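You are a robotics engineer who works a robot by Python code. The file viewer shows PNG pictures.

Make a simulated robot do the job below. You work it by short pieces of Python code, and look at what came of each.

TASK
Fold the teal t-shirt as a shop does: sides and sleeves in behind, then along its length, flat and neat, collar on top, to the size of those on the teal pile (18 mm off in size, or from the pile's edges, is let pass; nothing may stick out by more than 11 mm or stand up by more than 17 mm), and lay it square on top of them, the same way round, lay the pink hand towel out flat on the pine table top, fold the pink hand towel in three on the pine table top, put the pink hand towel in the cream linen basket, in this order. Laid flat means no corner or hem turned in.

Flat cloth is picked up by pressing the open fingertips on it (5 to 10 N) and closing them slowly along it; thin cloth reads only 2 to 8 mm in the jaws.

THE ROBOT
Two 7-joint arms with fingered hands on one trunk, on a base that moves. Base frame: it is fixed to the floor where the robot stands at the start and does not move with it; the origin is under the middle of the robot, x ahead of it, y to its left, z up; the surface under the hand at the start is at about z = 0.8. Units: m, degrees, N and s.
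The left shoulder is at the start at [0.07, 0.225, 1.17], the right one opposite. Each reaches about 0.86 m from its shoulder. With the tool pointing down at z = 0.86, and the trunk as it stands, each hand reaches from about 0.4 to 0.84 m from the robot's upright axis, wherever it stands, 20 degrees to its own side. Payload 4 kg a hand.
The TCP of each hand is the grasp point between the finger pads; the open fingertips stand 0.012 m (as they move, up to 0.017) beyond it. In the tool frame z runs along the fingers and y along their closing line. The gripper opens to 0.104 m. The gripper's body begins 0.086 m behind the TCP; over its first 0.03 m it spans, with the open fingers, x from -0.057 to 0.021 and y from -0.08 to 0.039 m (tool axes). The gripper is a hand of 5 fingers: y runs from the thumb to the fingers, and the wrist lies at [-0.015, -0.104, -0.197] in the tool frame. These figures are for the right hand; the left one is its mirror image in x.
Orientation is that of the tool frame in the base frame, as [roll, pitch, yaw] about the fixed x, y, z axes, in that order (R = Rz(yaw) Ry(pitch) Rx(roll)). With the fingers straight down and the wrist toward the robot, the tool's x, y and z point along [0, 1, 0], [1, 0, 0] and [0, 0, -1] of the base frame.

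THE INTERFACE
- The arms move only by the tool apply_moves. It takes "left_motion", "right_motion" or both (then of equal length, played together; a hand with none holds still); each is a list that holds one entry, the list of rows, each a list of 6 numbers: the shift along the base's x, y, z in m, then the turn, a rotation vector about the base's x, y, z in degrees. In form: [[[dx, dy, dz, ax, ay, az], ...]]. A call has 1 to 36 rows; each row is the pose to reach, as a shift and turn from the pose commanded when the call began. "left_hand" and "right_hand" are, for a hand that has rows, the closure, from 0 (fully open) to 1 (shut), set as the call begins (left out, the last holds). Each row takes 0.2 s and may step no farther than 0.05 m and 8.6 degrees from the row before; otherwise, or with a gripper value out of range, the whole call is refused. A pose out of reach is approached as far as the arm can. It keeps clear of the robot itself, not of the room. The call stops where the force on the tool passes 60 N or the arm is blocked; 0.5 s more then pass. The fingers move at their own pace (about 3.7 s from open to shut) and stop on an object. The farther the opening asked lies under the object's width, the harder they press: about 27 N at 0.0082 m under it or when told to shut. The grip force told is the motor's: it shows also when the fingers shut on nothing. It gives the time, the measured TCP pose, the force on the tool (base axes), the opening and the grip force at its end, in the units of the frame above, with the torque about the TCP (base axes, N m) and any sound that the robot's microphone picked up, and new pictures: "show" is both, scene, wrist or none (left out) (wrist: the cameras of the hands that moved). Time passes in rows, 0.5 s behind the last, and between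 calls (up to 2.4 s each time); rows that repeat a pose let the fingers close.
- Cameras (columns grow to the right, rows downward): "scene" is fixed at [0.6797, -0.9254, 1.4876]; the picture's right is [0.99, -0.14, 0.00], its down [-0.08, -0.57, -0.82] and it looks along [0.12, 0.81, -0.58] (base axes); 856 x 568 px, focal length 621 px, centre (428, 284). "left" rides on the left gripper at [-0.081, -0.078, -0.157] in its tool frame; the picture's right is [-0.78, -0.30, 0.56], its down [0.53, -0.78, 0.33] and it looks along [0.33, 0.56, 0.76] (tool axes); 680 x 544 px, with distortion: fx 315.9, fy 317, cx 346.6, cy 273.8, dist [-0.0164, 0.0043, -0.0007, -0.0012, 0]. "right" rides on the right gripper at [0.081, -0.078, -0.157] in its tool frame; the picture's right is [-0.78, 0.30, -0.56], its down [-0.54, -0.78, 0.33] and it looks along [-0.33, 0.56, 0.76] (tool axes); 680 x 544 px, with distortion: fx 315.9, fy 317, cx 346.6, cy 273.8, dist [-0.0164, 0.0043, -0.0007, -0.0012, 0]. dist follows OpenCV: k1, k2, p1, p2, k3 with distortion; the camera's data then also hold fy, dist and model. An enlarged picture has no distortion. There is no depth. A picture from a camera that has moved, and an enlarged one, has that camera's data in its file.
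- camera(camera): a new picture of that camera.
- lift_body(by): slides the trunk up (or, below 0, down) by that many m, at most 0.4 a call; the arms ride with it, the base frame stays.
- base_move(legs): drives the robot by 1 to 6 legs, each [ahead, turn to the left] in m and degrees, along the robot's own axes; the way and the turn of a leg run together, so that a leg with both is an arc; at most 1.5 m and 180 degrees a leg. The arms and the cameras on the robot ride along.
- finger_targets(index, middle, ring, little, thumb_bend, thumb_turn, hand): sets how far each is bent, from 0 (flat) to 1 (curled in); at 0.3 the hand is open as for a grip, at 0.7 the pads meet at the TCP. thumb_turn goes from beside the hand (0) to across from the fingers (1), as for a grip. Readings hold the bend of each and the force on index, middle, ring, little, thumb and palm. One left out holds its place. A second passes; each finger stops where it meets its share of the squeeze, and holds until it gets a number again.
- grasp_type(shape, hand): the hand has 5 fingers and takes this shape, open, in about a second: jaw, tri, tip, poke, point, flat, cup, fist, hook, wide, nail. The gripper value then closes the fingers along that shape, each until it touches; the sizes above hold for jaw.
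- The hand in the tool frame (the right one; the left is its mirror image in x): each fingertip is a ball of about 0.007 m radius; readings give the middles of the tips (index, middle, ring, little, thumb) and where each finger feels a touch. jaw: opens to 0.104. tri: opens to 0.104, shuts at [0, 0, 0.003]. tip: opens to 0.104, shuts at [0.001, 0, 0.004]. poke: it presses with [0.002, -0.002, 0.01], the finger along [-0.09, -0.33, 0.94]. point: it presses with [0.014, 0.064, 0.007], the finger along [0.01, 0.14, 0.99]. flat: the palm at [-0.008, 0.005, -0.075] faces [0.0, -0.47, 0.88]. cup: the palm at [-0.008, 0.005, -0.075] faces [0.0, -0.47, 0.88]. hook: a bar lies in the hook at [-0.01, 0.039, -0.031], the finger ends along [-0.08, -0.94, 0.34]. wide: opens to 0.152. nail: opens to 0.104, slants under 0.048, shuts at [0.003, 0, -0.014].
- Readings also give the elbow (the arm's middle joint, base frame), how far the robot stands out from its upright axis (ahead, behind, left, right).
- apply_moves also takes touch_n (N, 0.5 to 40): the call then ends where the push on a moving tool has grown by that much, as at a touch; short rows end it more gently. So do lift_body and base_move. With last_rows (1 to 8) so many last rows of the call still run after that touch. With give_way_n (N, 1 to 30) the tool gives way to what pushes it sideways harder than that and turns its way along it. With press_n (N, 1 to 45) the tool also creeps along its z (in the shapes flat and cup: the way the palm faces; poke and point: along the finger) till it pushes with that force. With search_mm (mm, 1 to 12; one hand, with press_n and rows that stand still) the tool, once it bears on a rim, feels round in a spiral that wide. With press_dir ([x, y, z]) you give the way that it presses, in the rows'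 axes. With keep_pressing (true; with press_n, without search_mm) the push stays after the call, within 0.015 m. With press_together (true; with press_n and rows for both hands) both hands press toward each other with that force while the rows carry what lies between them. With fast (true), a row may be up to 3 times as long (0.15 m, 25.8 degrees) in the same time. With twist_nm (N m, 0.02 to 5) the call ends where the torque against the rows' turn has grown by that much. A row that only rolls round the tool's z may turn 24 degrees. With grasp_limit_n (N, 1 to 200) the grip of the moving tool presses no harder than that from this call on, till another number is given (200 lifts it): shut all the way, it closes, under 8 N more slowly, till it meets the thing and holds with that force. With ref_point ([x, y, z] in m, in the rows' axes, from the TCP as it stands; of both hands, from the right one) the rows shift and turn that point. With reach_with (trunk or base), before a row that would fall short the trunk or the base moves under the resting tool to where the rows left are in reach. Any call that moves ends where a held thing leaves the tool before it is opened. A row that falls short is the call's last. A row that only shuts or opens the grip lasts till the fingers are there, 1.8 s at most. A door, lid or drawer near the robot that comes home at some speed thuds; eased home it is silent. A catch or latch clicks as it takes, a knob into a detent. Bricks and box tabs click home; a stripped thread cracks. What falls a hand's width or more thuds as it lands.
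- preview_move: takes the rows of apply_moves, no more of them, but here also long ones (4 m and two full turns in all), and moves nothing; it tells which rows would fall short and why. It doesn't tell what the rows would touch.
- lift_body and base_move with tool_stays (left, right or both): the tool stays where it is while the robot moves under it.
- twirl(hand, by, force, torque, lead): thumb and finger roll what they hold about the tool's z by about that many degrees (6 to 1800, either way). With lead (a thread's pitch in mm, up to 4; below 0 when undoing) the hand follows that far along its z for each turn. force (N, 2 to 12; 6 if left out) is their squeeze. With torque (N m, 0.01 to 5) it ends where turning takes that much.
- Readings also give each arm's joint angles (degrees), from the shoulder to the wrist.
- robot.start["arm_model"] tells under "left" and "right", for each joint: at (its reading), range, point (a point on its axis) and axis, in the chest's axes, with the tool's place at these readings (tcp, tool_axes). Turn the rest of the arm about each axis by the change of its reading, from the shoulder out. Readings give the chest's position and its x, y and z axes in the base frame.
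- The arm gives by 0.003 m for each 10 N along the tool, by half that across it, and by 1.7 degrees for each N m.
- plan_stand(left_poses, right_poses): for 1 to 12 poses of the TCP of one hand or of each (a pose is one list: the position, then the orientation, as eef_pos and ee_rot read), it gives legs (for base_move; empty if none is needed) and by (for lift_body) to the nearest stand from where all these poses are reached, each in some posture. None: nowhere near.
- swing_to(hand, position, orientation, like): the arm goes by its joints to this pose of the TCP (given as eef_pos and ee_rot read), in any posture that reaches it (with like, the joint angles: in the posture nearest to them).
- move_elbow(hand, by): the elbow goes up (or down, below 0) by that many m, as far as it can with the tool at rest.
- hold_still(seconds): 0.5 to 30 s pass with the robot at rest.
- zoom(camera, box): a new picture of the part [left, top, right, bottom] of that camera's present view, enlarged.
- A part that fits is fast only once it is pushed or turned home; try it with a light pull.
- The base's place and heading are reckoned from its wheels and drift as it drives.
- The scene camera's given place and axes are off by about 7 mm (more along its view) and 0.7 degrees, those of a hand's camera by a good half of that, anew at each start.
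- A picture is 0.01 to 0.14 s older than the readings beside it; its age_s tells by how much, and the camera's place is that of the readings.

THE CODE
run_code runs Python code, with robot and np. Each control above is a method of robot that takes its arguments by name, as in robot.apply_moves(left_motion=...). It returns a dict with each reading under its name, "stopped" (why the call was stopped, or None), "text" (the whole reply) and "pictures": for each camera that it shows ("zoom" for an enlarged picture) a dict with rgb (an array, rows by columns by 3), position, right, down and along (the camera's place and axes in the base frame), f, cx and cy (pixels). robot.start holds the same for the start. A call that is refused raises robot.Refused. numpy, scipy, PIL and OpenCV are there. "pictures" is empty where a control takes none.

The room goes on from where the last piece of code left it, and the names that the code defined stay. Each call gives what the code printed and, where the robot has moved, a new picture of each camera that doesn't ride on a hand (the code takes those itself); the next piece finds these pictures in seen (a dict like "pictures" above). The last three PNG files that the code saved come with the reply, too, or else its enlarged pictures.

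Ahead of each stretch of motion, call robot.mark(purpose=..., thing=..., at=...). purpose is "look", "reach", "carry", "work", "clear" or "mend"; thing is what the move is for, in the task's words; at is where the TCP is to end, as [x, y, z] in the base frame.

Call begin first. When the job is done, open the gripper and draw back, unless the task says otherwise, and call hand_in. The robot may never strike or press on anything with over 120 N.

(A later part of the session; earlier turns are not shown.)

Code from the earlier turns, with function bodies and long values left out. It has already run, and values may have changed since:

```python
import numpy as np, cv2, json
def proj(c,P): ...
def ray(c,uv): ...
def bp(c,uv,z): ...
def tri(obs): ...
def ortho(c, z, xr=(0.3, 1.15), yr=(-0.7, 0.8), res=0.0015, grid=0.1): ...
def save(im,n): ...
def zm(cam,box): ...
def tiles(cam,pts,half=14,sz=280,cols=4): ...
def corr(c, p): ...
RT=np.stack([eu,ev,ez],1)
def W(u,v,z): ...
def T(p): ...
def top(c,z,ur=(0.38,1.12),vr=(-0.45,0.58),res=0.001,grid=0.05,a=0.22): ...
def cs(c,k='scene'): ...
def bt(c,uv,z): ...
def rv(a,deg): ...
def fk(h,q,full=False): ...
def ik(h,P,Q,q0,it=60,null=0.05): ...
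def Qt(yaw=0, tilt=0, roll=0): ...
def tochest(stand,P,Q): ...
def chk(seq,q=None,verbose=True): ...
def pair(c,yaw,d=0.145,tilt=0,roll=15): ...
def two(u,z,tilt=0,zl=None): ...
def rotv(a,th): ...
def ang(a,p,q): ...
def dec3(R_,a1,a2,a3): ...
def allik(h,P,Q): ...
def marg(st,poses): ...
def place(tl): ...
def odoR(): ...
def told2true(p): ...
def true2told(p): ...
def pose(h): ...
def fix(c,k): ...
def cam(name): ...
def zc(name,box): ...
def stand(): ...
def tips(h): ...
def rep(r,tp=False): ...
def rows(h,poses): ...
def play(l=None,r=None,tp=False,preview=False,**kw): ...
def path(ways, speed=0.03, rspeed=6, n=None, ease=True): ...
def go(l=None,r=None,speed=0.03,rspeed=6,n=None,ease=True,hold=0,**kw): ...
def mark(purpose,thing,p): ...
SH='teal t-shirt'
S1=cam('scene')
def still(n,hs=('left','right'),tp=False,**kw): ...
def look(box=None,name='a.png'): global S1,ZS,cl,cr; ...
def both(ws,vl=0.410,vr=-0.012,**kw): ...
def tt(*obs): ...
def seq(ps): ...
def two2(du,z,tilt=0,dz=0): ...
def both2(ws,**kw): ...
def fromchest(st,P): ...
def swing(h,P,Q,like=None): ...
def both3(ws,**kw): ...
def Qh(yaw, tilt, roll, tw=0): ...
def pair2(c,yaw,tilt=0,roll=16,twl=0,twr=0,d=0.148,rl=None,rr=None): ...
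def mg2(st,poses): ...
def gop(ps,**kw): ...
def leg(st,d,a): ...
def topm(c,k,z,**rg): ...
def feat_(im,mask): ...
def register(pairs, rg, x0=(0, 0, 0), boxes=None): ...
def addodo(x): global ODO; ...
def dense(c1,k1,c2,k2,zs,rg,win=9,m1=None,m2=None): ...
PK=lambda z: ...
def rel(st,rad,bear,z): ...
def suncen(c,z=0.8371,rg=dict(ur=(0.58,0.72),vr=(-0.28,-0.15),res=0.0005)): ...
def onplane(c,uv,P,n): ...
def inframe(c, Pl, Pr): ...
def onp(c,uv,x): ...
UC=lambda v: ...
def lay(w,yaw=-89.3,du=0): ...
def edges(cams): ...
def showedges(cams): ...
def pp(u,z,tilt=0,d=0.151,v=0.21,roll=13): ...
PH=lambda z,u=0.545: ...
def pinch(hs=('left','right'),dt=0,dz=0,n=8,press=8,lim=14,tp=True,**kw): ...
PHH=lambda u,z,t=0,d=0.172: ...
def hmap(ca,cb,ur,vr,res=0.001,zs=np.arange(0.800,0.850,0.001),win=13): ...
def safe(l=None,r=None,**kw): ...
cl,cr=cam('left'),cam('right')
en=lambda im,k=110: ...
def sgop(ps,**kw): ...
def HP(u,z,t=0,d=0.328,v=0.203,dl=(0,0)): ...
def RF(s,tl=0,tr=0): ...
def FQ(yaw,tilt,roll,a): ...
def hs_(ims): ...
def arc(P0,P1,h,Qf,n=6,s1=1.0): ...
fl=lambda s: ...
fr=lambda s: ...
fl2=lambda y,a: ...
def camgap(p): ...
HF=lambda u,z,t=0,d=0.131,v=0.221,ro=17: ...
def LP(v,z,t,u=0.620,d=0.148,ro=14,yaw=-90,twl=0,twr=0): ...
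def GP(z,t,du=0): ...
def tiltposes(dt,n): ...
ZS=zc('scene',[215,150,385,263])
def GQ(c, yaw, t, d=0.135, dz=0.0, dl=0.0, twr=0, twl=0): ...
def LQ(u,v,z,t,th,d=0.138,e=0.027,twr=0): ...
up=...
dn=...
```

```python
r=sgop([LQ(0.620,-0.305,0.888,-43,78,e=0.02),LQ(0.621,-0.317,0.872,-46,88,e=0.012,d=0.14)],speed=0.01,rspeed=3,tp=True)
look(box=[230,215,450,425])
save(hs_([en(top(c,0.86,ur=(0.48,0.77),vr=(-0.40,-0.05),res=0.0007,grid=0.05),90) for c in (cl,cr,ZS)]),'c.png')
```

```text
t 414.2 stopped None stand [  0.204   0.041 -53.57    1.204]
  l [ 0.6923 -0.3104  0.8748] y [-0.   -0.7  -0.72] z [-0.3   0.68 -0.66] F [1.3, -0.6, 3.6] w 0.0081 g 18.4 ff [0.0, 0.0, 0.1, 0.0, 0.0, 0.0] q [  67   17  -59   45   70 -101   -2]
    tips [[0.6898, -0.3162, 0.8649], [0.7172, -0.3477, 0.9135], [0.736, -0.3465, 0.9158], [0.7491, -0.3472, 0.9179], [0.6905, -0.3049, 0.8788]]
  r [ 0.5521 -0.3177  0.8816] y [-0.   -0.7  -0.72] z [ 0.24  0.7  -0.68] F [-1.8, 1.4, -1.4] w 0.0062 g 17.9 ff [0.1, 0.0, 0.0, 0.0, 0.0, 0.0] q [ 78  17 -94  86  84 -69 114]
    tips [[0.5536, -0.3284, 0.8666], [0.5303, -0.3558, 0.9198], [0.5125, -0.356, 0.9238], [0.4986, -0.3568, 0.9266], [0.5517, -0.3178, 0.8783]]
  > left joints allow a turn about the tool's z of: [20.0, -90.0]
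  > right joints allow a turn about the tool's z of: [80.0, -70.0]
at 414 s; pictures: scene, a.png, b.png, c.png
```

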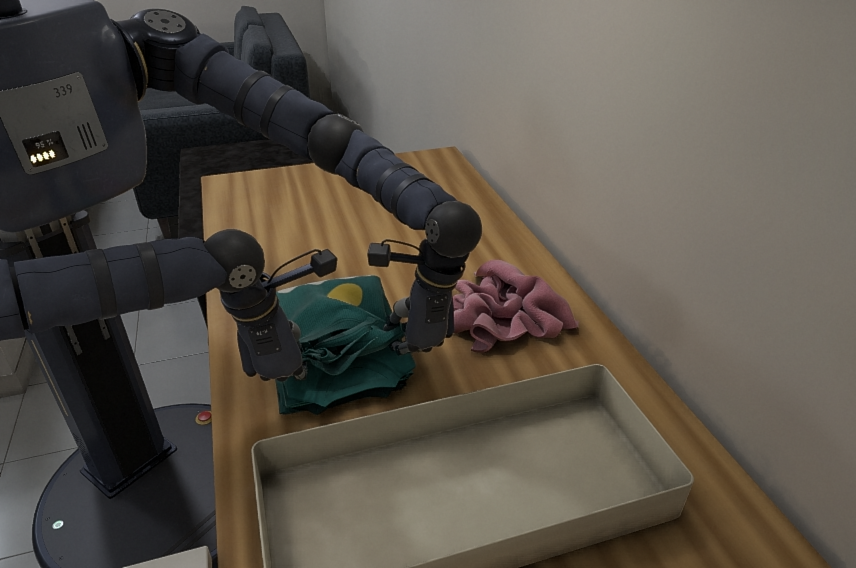

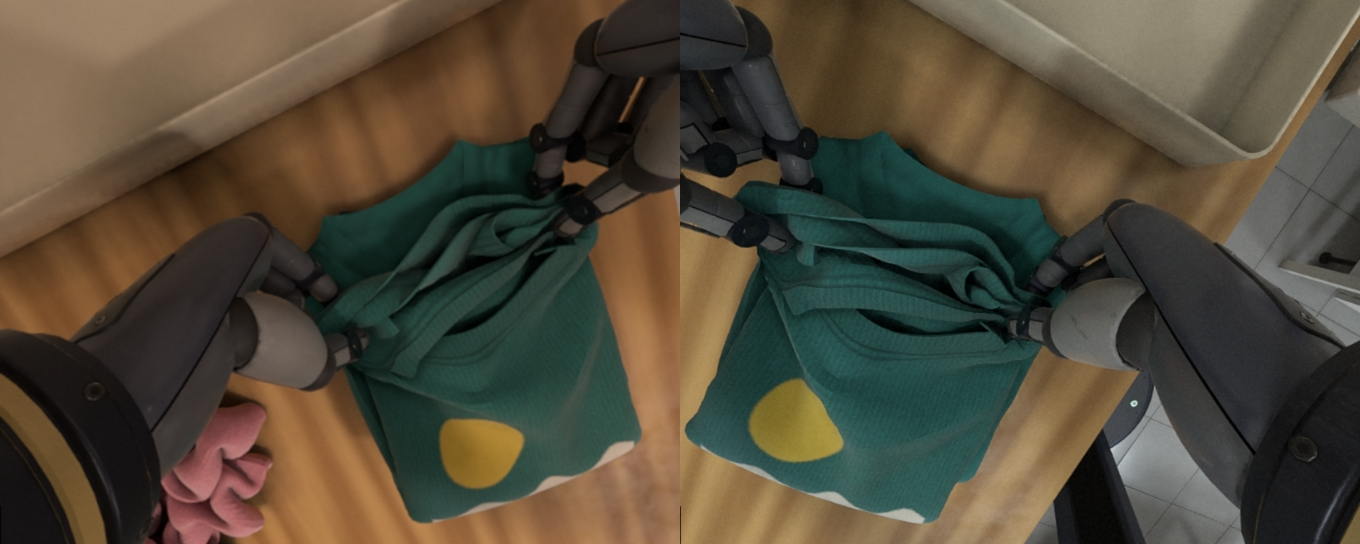

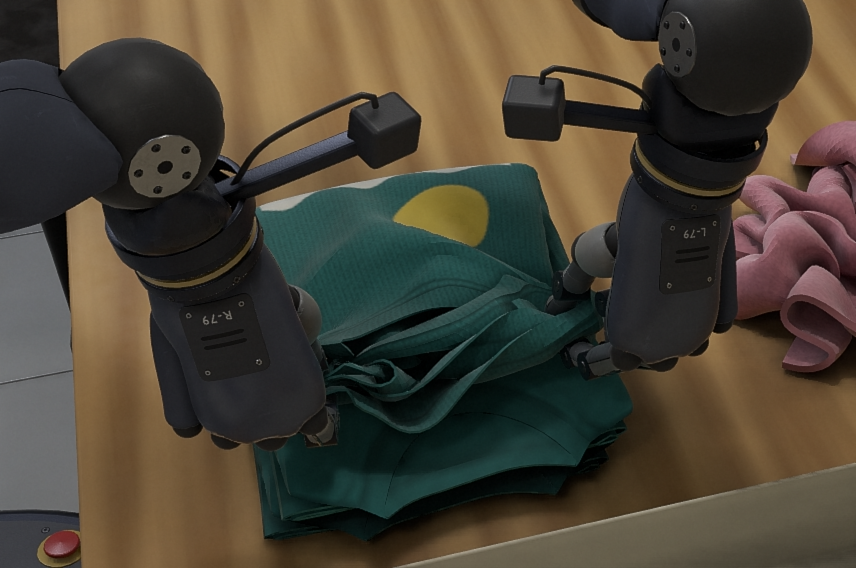

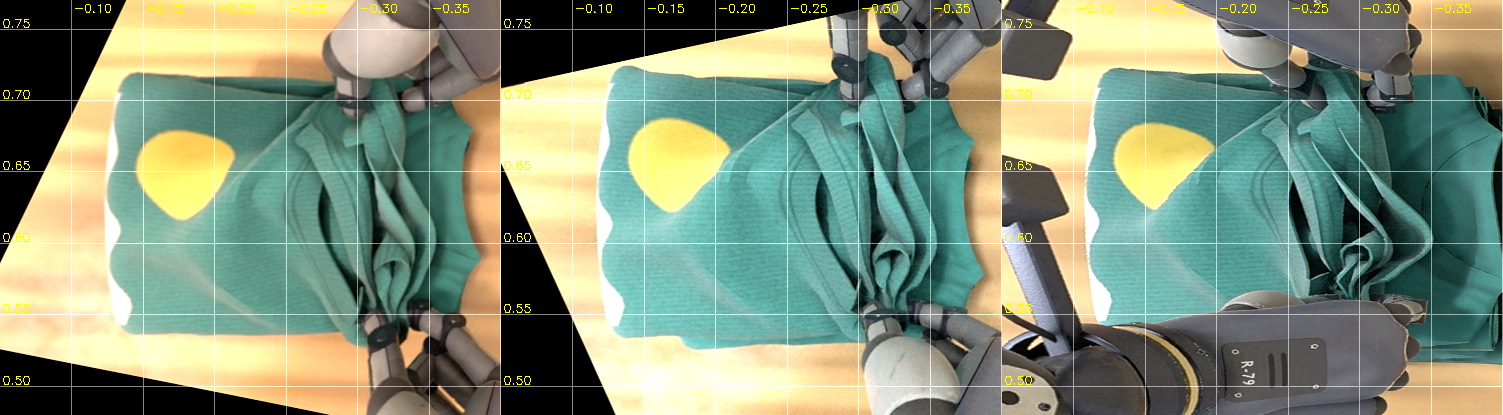

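```python
L1=zc('left',[300,140,660,540]); R1=zc('right',[0,140,390,540]); save(hs_([en(L1['rgb'],90),en(R1['rgb'],90)]),'a.png')
L2=zc('left',[320,180,620,420]); R2=zc('right',[50,180,370,400]); save(hs_([en(L2['rgb'],80),en(R2['rgb'],80)]),'b.png')
ur=(0.50,0.74); vr=(-0.37,-0.10)
H,C=hmap(L1,R1,ur,vr,res=0.0005,zs=np.arange(0.835,0.905,0.001),win=27)
hm=cv2.applyColorMap(np.uint8(np.clip((H-0.836)/0.06,0,1)*255),cv2.COLORMAP_JET)[...,::-1].copy(); hm[C<0.35]=0
save(hs_([en(top(R1,0.865,ur=ur,vr=vr,res=0.0005,grid=0.05),90),hm]),'c.png')
for u in (0.70,0.68,0.65,0.62,0.59,0.56):
    print(u,[int(round((H[int((ur[1]-u)/0.0005),int((vr[1]-v)/0.0005)]-0.836)*1000)) for v in (-0.145,-0.17,-0.195,-0.22,-0.245,-0.27,-0.295)])
```

```text
0.7 [17, 27, 62, 32, 31, 41, 22]
0.68 [2, 44, 44, 37, 46, 49, 16]
0.65 [13, 64, 34, 52, 58, 35, 42]
0.62 [17, 28, 6, 54, 10, 11, 22]
0.59 [21, 12, 31, 65, 14, 25, 31]
0.56 [7, 35, 24, 30, 20, 24, 39]
at 414 s; pictures: a.png, b.png, c.png
```

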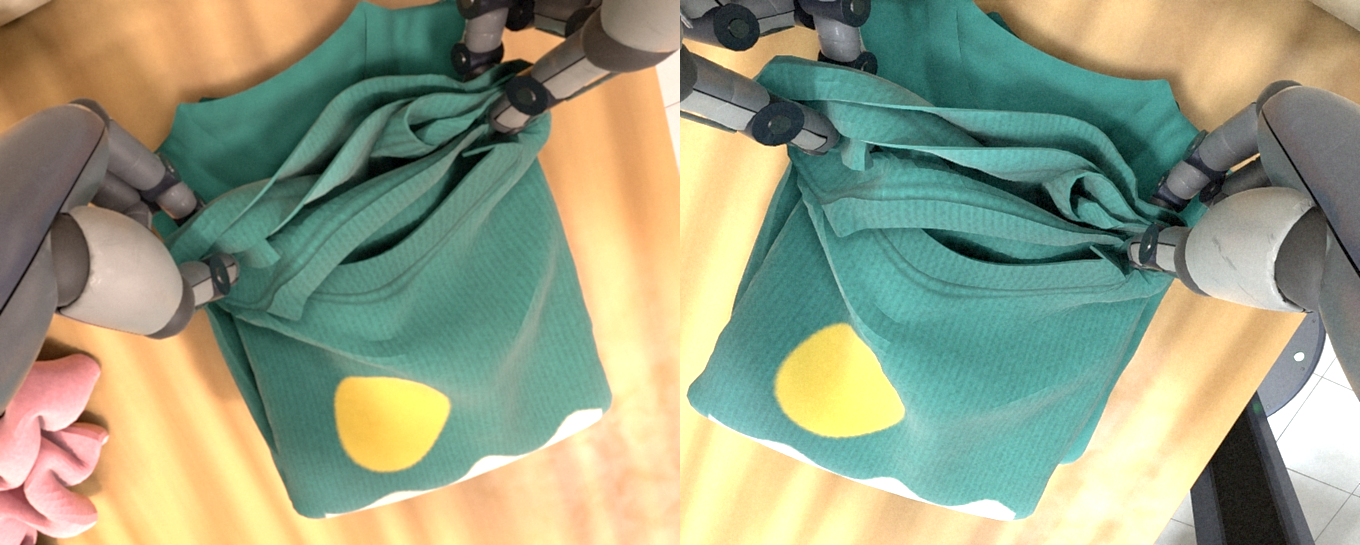

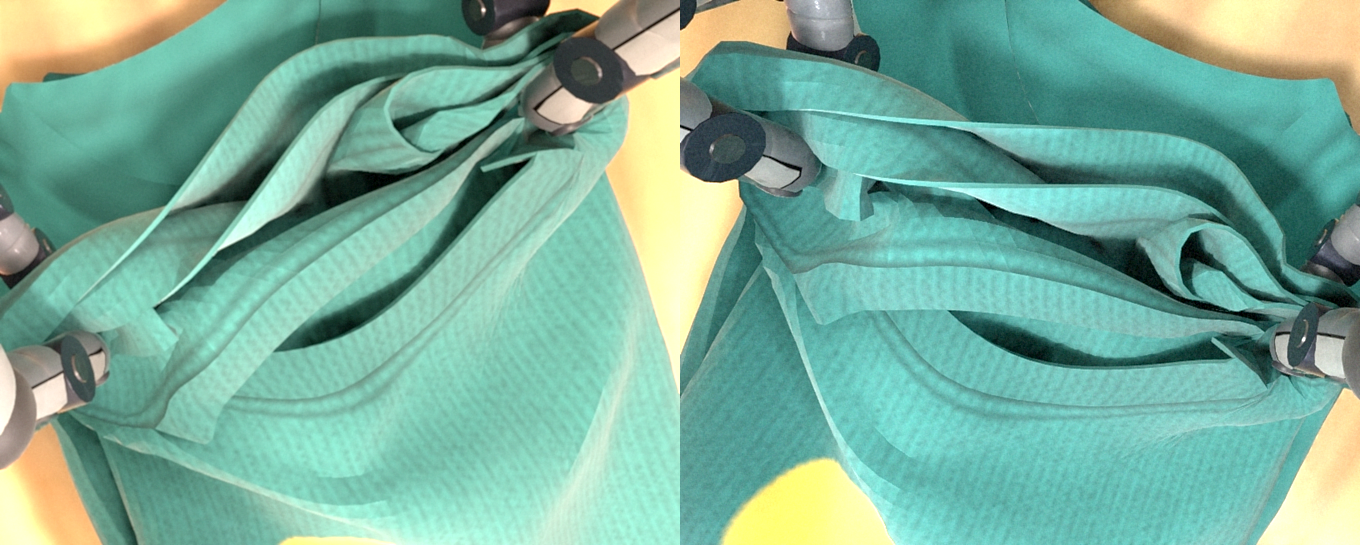

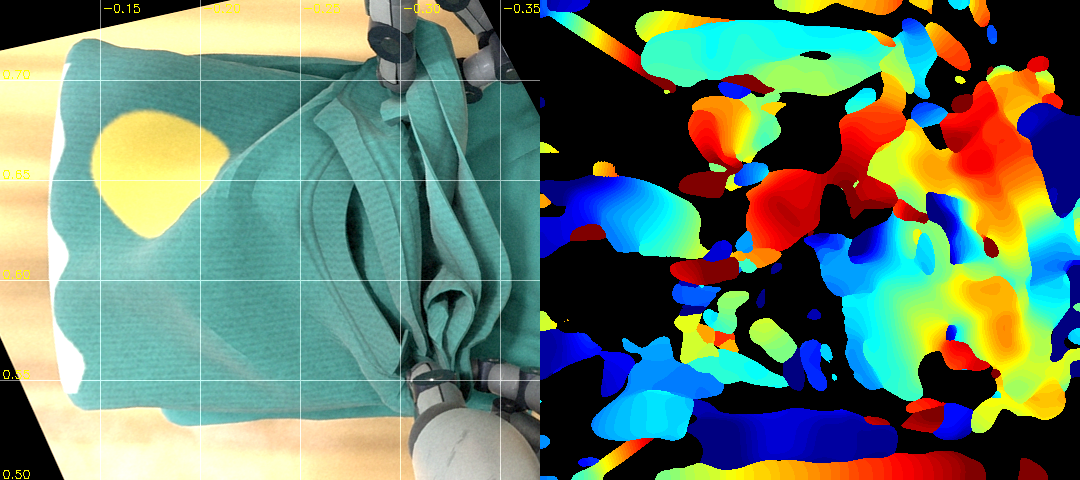

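```python
r=sgop([LQ(0.615,-0.320,0.866,-46,90,e=0.010,d=0.14)],n=3,ease=False)
mark('clear',SH,[0.69,-0.36,0.93])
r=sgop([LQ(0.615,-0.326,0.868,-46,90,e=0.010,d=0.14)],n=5,ease=False,left_hand=0.7,right_hand=0.7)
r=sgop([LQ(0.615,-0.355,0.870,-38,90,e=0.006,d=0.142),LQ(0.615,-0.385,0.888,-24,90,e=0,d=0.146),LQ(0.615,-0.36,0.945,-15,90,e=0,d=0.15)],speed=0.014,rspeed=4)
look(box=[230,215,450,425])
save(hs_([en(top(c,0.86,ur=(0.48,0.77),vr=(-0.42,-0.07),res=0.0007,grid=0.05),90) for c in (cl,cr,ZS)]),'c.png')
```

```text
t 415.2 stopped None stand [  0.204   0.041 -53.57    1.204]
  l [ 0.6877 -0.3152  0.8686] y [-0.   -0.7  -0.72] z [-0.3   0.68 -0.66] F [3.6, -0.9, 3.4] w 0.0081 g 17.7 ff [0.0, 0.0, 0.0, 0.1, 0.1, 0.0] q [  67   16  -59   44   69 -100   -2]
  r [ 0.5456 -0.3205  0.8761] y [-0.   -0.7  -0.72] z [ 0.24  0.7  -0.68] F [-1.1, 0.4, -0.6] w 0.0062 g 17.9 ff [0.1, 0.0, 0.0, 0.0, 0.1, 0.1] q [ 77  18 -94  86  83 -68 114]
  > left joints allow a turn about the tool's z of: [20.0, -80.0]
  > right joints allow a turn about the tool's z of: [90.0, -70.0]
t 416.7 stopped None stand [  0.204   0.041 -53.57    1.204]
  l [ 0.6873 -0.3204  0.8704] y [ 0.   -0.69 -0.72] z [-0.3   0.69 -0.66] F [2.9, 0.3, 1.7] w 0.0328 g 6.7 ff [0.0, 0.1, 0.0, 0.0, 0.0, 0.0] q [  68   15  -59   41   69 -100   -3]
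  r [ 0.5455 -0.3245  0.8777] y [-0.   -0.69 -0.72] z [ 0.24  0.7  -0.67] F [-1.6, 0.6, -1.6] w 0.0314 g 0.0 ff [0.0, 0.0, 0.1, 0.1, 0.0, 0.0] q [ 77  18 -94  86  84 -69 113]
  > left joints allow a turn about the tool's z of: [20.0, -80.0]
  > right joints allow a turn about the tool's z of: [80.0, -70.0]
t 418.6 stopped stopped in row 7 (left hand): the held thing left the tool; the commanded pose is now the measured one stand [  0.204   0.041 -53.57    1.203]
  l [ 0.6897 -0.381   0.8858] y [-0.01 -0.9  -0.44] z [-0.3   0.42 -0.86] F [2.3, -1.5, 1.1] w 0.0294 g 0.1 ff [0.0, 0.0, 0.1, 0.0, 0.0, 0.0] q [ 66  17 -53  48  70 -87  -6]
  r [ 0.543  -0.3748  0.8917] y [ 0.   -0.9  -0.45] z [ 0.24  0.43 -0.87] F [-1.5, 0.5, -1.1] w 0.0314 g 0.0 ff [0.0, 0.0, 0.0, 0.0, 0.0, 0.0] q [  85   18 -100   91   70  -72  122]
  > left joints allow a turn about the tool's z of: [20.0, -90.0]
  > right joints allow a turn about the tool's z of: [100.0, -70.0]
  > stopped in row 7 (left hand): the held thing left the tool; the commanded pose is now the measured one
at 419 s; pictures: scene, a.png, b.png, c.png
```

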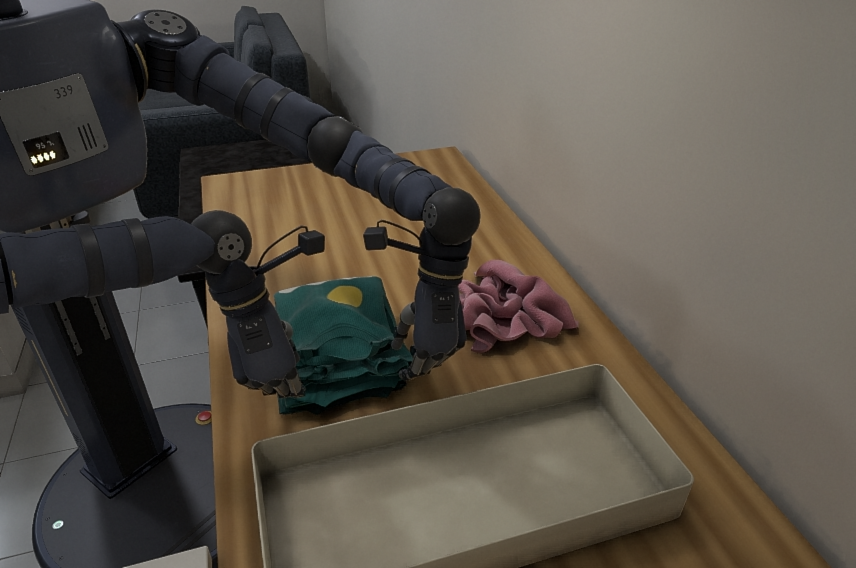

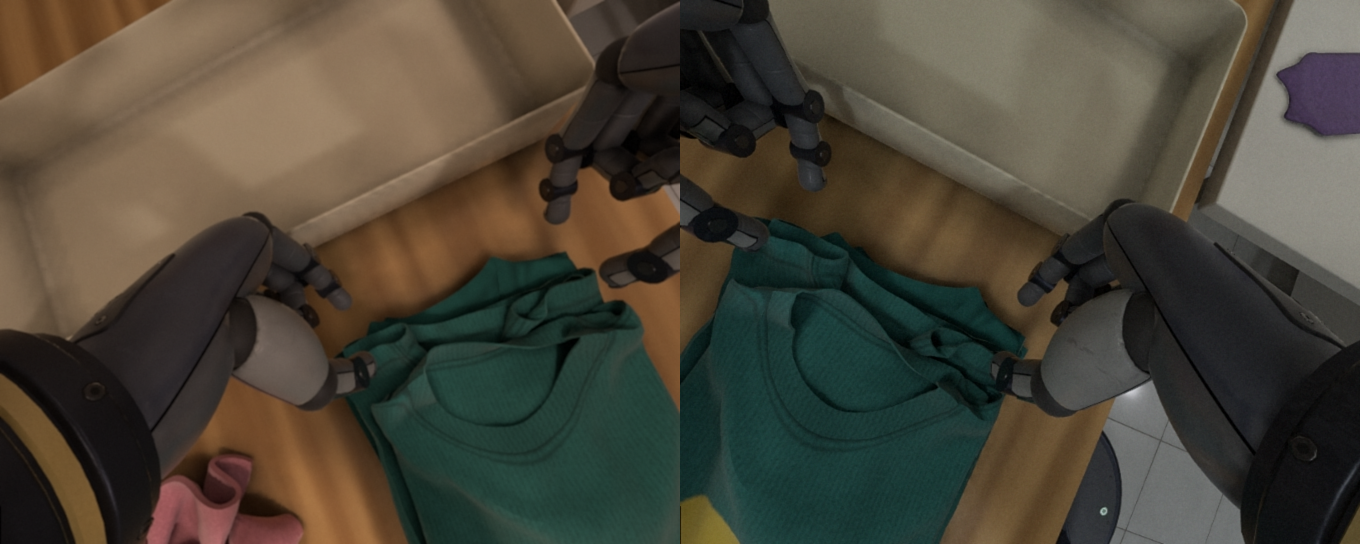

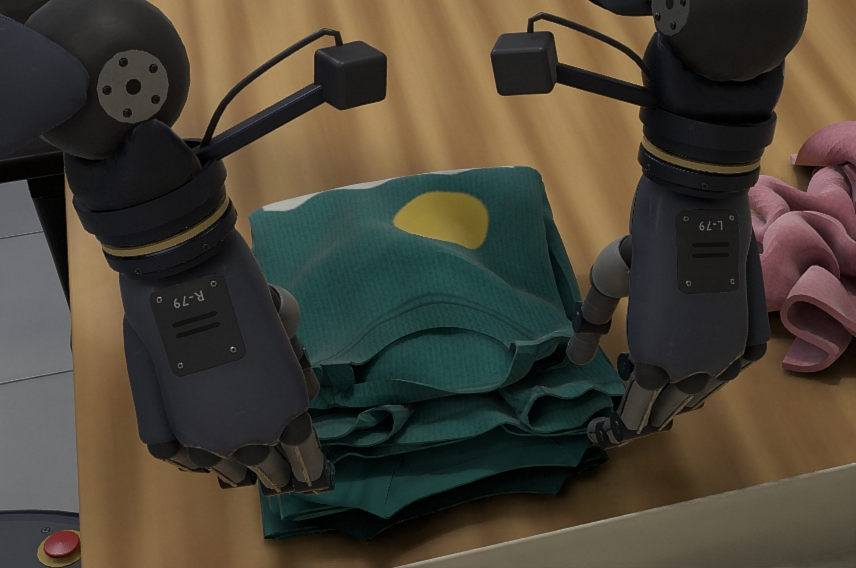

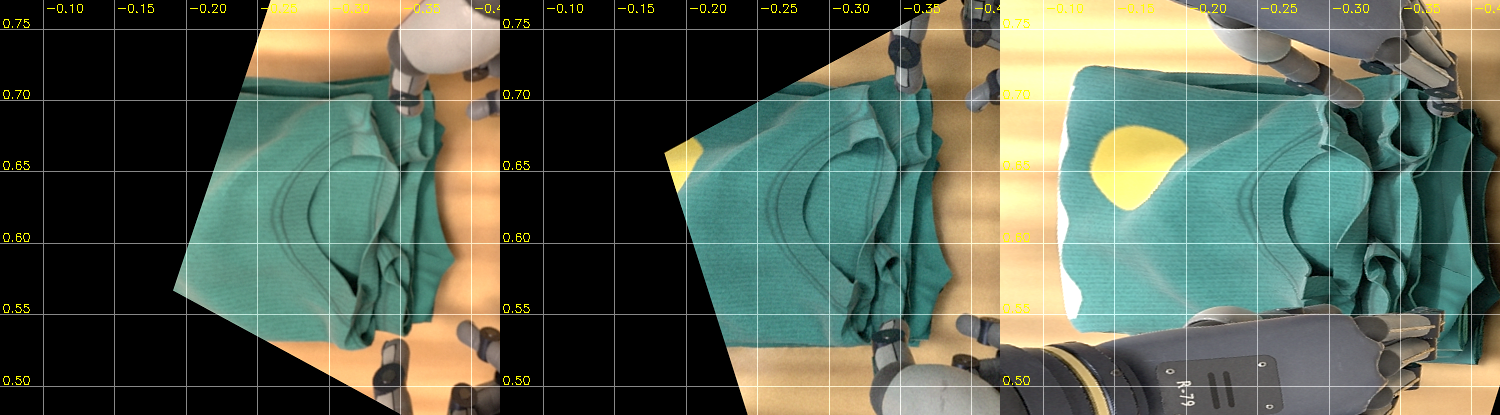

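```python
r=sgop([LQ(0.615,-0.375,0.915,-20,90,e=0,d=0.146),LQ(0.615,-0.345,0.95,-15,90,e=0,d=0.146)],speed=0.018,rspeed=4)
L1=zc('left',[300,200,680,504]); R1=zc('right',[0,200,380,504]); save(hs_([en(L1['rgb'],90),en(R1['rgb'],90)]),'a.png')
ZS=zc('scene',[255,265,425,420]); save(en(ZS['rgb'],90),'b.png')
cl,cr=cam('left'),cam('right')
save(hs_([en(top(c,0.865,ur=(0.48,0.77),vr=(-0.42,-0.07),res=0.0007,grid=0.05),90) for c in (cl,cr,ZS)]),'c.png')
```

```text
t 420.4 stopped None stand [  0.204   0.041 -53.57    1.205]
  l [ 0.6901 -0.3441  0.9521] y [ 0.   -0.97 -0.26] z [-0.3   0.25 -0.92] F [0.5, -2.7, 0.9] w 0.0297 g 0.1 ff [0.1, 0.1, 0.1, 0.1, 0.0, 0.1] q [ 60  31 -45  76  74 -86   3]
  r [ 0.5422 -0.3367  0.9554] y [-0.   -0.97 -0.26] z [ 0.24  0.25 -0.94] F [-0.9, 0.7, -1.2] w 0.0314 g 0.1 ff [0.1, 0.1, 0.1, 0.0, 0.0, 0.1] q [  93   12 -100  101   66  -85  135]
  > left joints allow a turn about the tool's z of: [60.0, -130.0]
  > right joints allow a turn about the tool's z of: [70.0, -350.0]
at 420 s; pictures: scene, a.png, b.png, c.png
```

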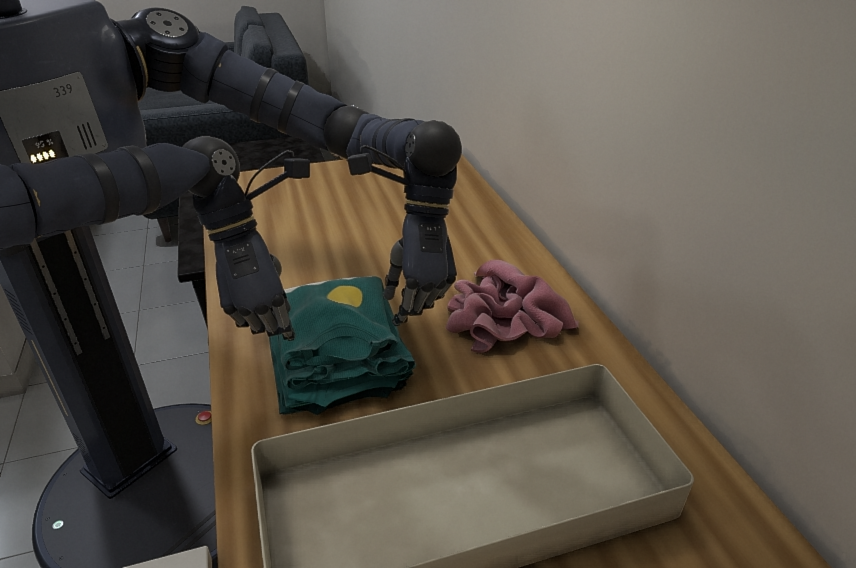

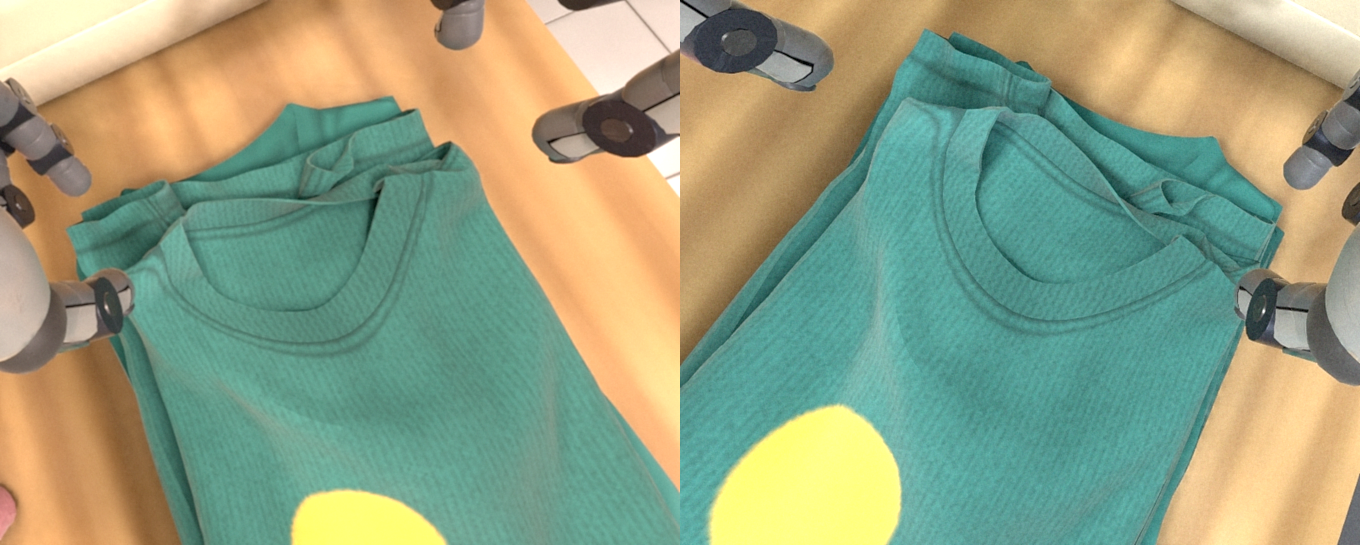

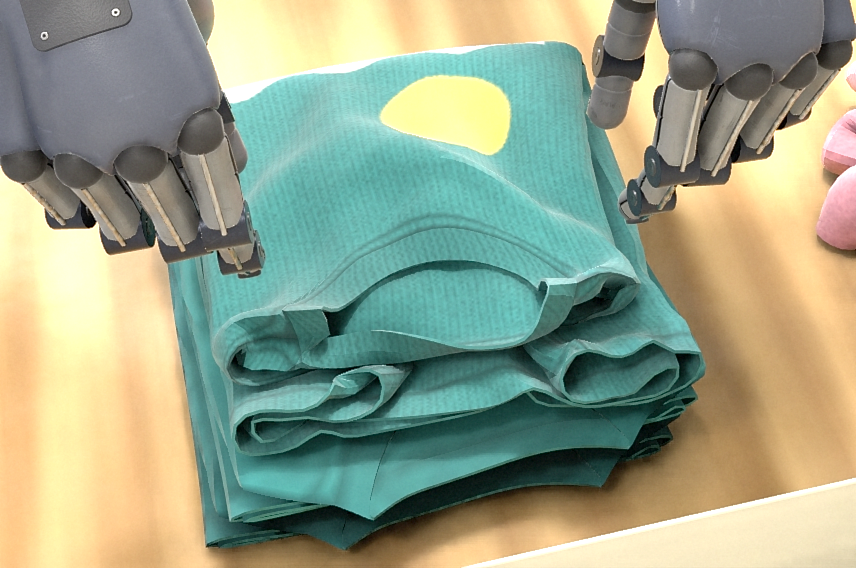

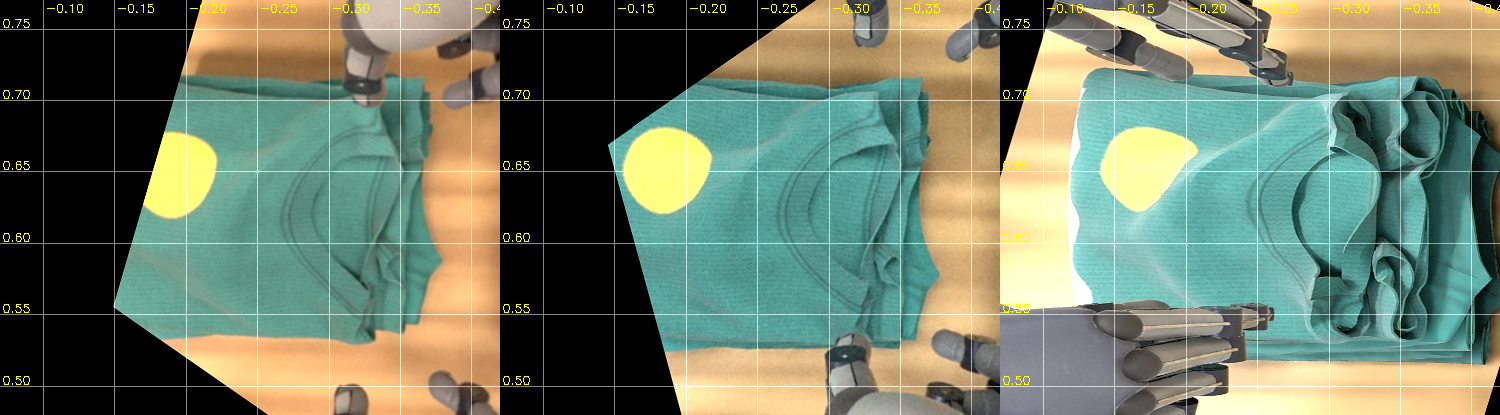

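```python
print('L collar tip'); tt((L1,(183,224)),(R1,(1003-680,110)),(ZS,(542,282)))
print('R collar tip'); tt((L1,(385,178)),(R1,(1180-680,236)),(ZS,(287,312)))
print('hem far corner'); tt((L1,(67,229)),(R1,(924-680,31)),(ZS,(700,352)))
print('hem near corner'); tt((L1,(418,110)),(ZS,(233,432)))
print('L shoulder'); tt((R1,(908-680,99)),(ZS,(638,280)))
print('R shoulder'); tt((L1,(452,143)),(ZS,(222,340)))
print('neck centre'); tt((L1,(275,311)),(R1,(1032-680,280)),(ZS,(440,261)))
def hmap3(cams,ur,vr,res=0.001,zs=np.arange(0.835,0.905,0.001),win=13):
    def g(c,z):
        im=cv2.cvtColor(top(c,z,ur=ur,vr=vr,res=res,grid=0),cv2.COLOR_RGB2GRAY).astype(np.float32)
        m=cv2.GaussianBlur(im,(0,0),4); return (cv2.GaussianBlur(im,(0,0),0.7)-m)/(m+10)
    sc=[]; f=lambda x: cv2.GaussianBlur(x,(0,0),win/3)
    for z in zs:
        G=[g(c,z) for c in cams]; s=0; k=0
        for i in range(len(G)):
            for j in range(i):
                s=s+f(G[i]*G[j])/np.sqrt(f(G[i]**2)*f(G[j]**2)+1e-9); k+=1
        sc.append(s/k)
    sc=np.array(sc); return zs[sc.argmax(0)],sc.max(0)
La=zc('left',[330,270,530,430]); Lb=zc('left',[430,230,630,390]); Ra=zc('right',[90,230,290,390]); Rb=zc('right',[160,260,360,420])
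ur=(0.51,0.74); vr=(-0.38,-0.18)
H,C=hmap3([L1,R1],ur,vr,res=0.0004,win=30)
hm=cv2.applyColorMap(np.uint8(np.clip((H-0.836)/0.06,0,1)*255),cv2.COLORMAP_JET)[...,::-1].copy(); hm[C<0.3]=0
save(hs_([en(top(R1,0.87,ur=ur,vr=vr,res=0.0004,grid=0.02),90),hm]),'c.png')
for u in (0.695,0.67,0.645,0.62,0.595,0.57,0.545):
    print(u,[int(round((H[int((ur[1]-u)/0.0004),int((vr[1]-v)/0.0004)]-0.836)*1000)) for v in (-0.195,-0.22,-0.245,-0.27,-0.295,-0.32,-0.345)])
```

```text
L collar tip
[ 0.6589 -0.3409  0.8988] [[3.2, -1.2], [-2.7, -0.6], [1.7, 0.7]]
R collar tip
[ 0.5691 -0.3247  0.892 ] [[15.8, -1.8], [7.4, 3.8], [24.0, 2.5]]
hem far corner
[ 0.7154 -0.3641  0.8667] [[0.1, 1.9], [-0.1, -2.3], [-1.7, 0.9]]
hem near corner
[ 0.5336 -0.3508  0.8624] [[4.1, -0.6], [4.3, 1.3]]
L shoulder
[ 0.6986 -0.3313  0.8816] [[-3.7, -1.4], [-2.8, 1.8]]
R shoulder
[ 0.5378 -0.328   0.8879] [[12.2, -1.5], [10.8, 3.7]]
neck centre
[ 0.6286 -0.288   0.8719] [[27.2, 2.3], [-16.0, -14.4], [5.5, 6.3]]
0.695 [-1, 0, 0, 30, 28, 51, 26]
0.67 [68, 20, 41, 45, 40, 42, 43]
0.645 [21, -1, 17, 54, 47, -1, 53]
0.62 [-1, 2, 9, -1, -1, 4, 43]
0.595 [10, 25, 1, 21, 18, 50, 17]
0.57 [42, 16, 20, 36, 25, 66, 22]
0.545 [11, 24, 4, 12, 23, 49, 4]
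at 420 s; pictures: c.png
```

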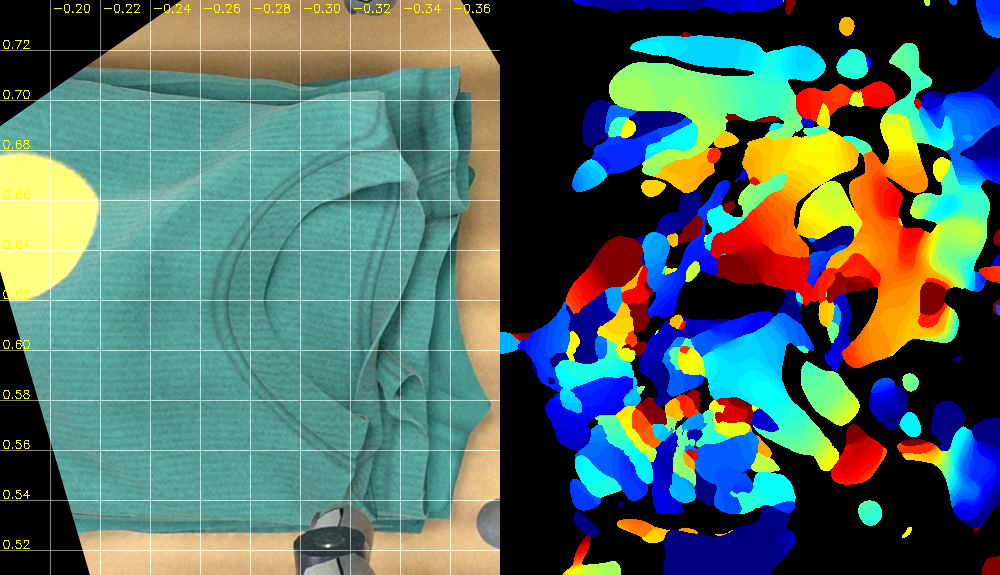

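```python
def CP2(gl,gr,t,ro=22):
    o={}
    for h,g,s in (('left',gl,1),('right',gr,-1)):
        Q=Qh(-90,t,s*ro); o[h]=(np.array(g)-Q@np.array([0,0,0.003]),Q)
    return o
st=stand()
A=CP2([0.666,-0.338,0.880],[0.565,-0.324,0.877],-10); print(camgap(A),mg2(st,A))
for t in (-25,-35,-45):
    B=CP2([0.682,-0.368,0.862],[0.566,-0.370,0.862],t); print(t,camgap(B),mg2(st,B),mg2((st[0],st[1],st[2],1.13),B),mg2(leg(st,0.025,0),B))
L2=zc('left',[350,260,590,380]); R2=zc('right',[100,230,360,380]); save(hs_([en(L2['rgb'],80),en(R2['rgb'],80)]),'a.png')
Z2=zc('scene',[275,330,410,400]); save(en(Z2['rgb'],80),'b.png')
```

```text
0.07210613635240379 [59, 29]
-25 0.08569366757975541 [35, 40] [41, 41] [46, 41]
-35 0.08569366757975541 [18, 42] [26, 43] [33, 43]
-45 0.08569366757975541 [-99, 42] [-99, 44] [12, 45]
at 420 s; pictures: a.png, b.png
```

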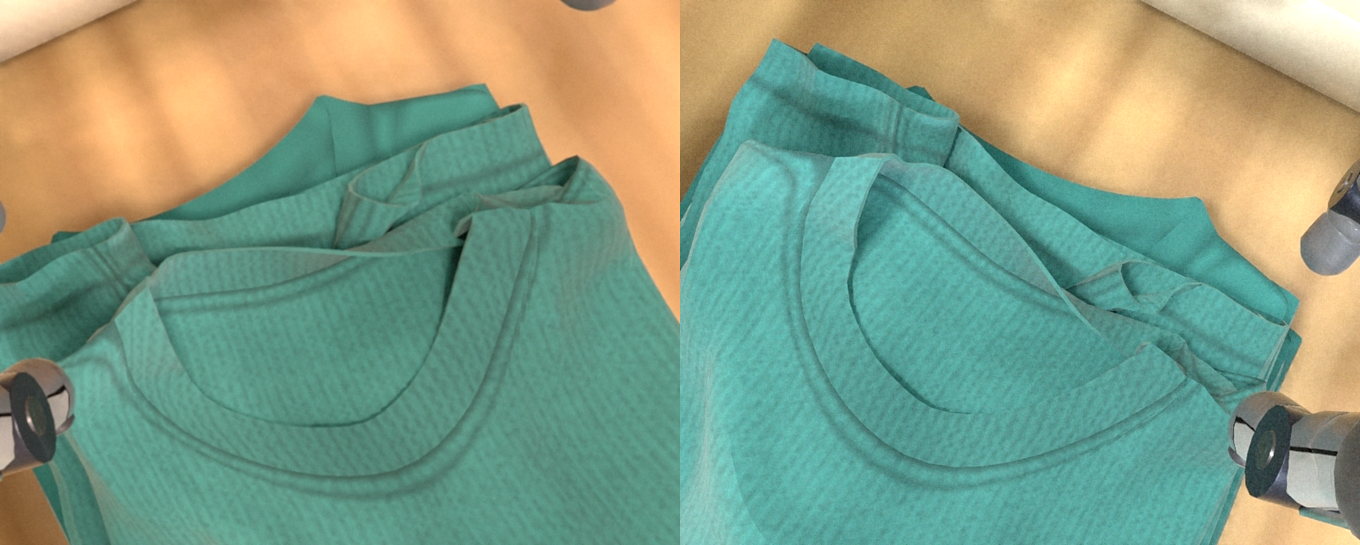

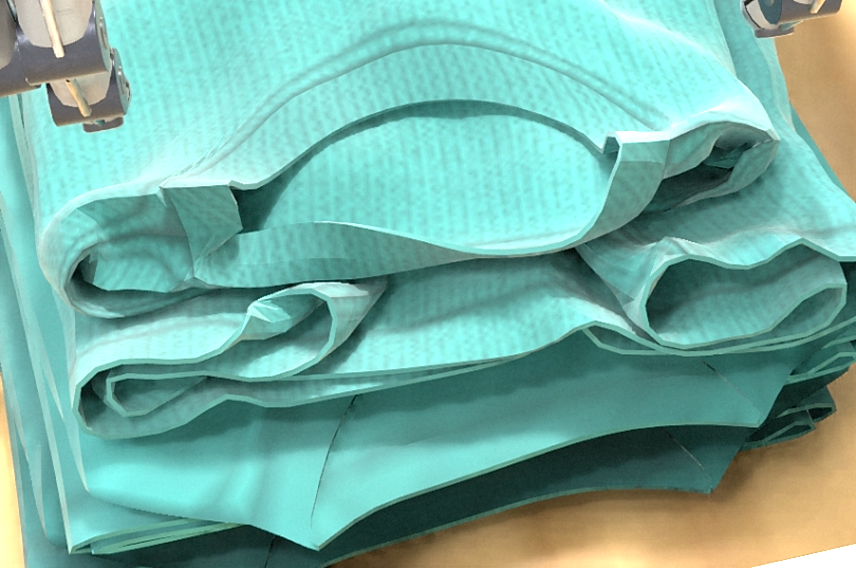

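```python
look([380,170,620,330])
for h in ('left','right'):
    print(h,np.round(pose(h)[0],4), np.round(tips(h),4).tolist())
save(S1['rgb'],'c.png')
```

```text
left [ 0.6901 -0.3441  0.9521] [[0.6889, -0.3648, 0.9428], [0.7126, -0.3512, 0.9937], [0.7302, -0.3487, 0.9973], [0.743, -0.3492, 1.0005], [0.6895, -0.3211, 0.9551]]
right [ 0.5422 -0.3367  0.9554] [[0.5434, -0.3578, 0.9459], [0.5239, -0.3446, 0.999], [0.5044, -0.3418, 1.0039], [0.492, -0.3424, 1.0078], [0.5431, -0.3131, 0.9589]]
at 420 s; pictures: a.png, b.png, c.png
```

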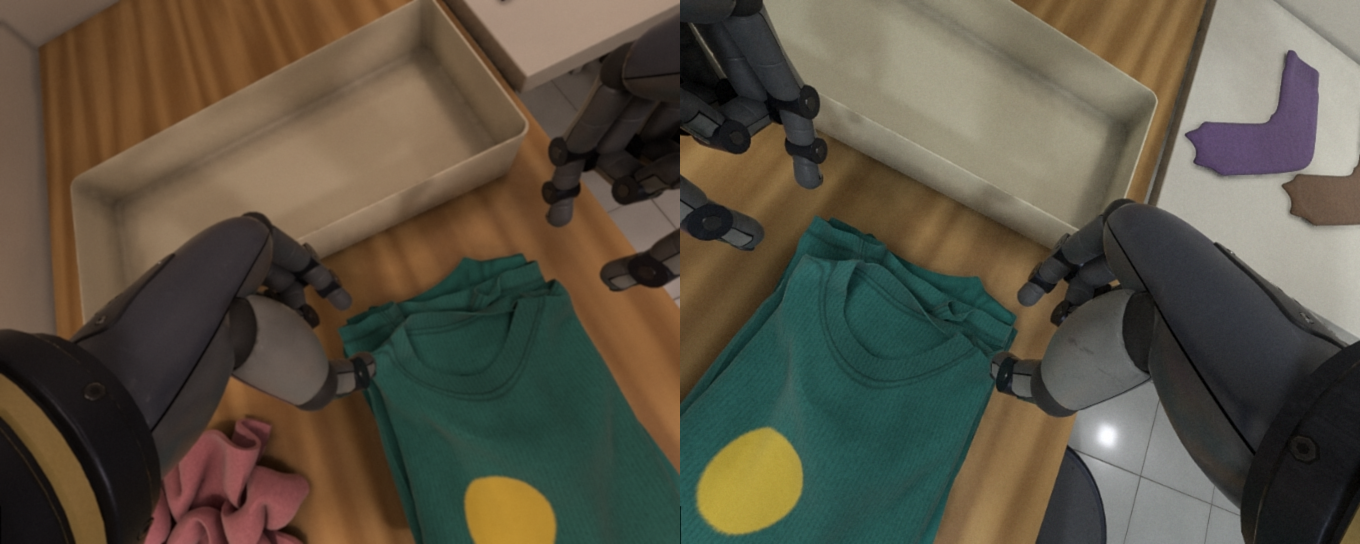

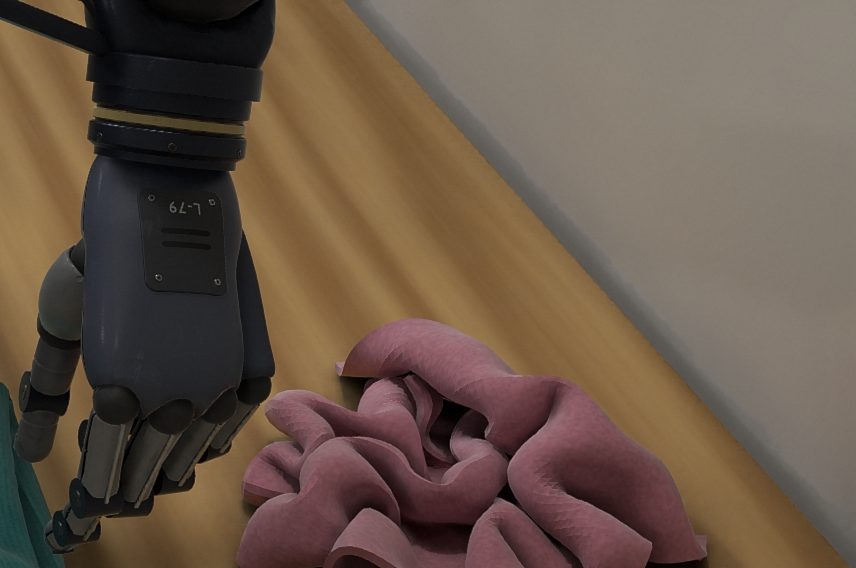

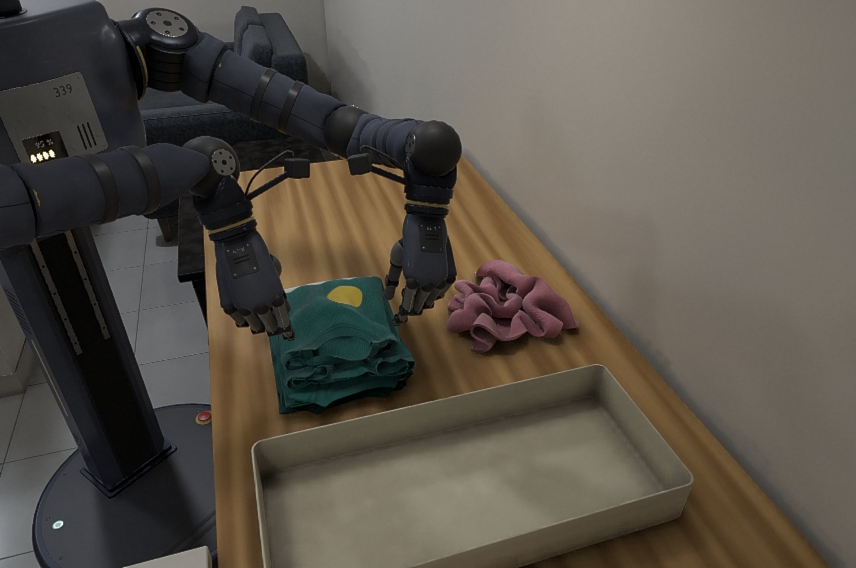

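```python
ZS=zc('scene',[250,265,440,425]); save(en(ZS['rgb']),'a.png')
ZL=zc('left',[320,230,600,454]); ZR=zc('right',[90,190,370,414]); save(hs_([en(ZL['rgb']),en(ZR['rgb'])]),'b.png')
print(ZS['rgb'].shape,ZL['rgb'].shape)
```

```text
(568, 856, 3) (545, 680, 3)
at 420 s; pictures: a.png, b.png
```

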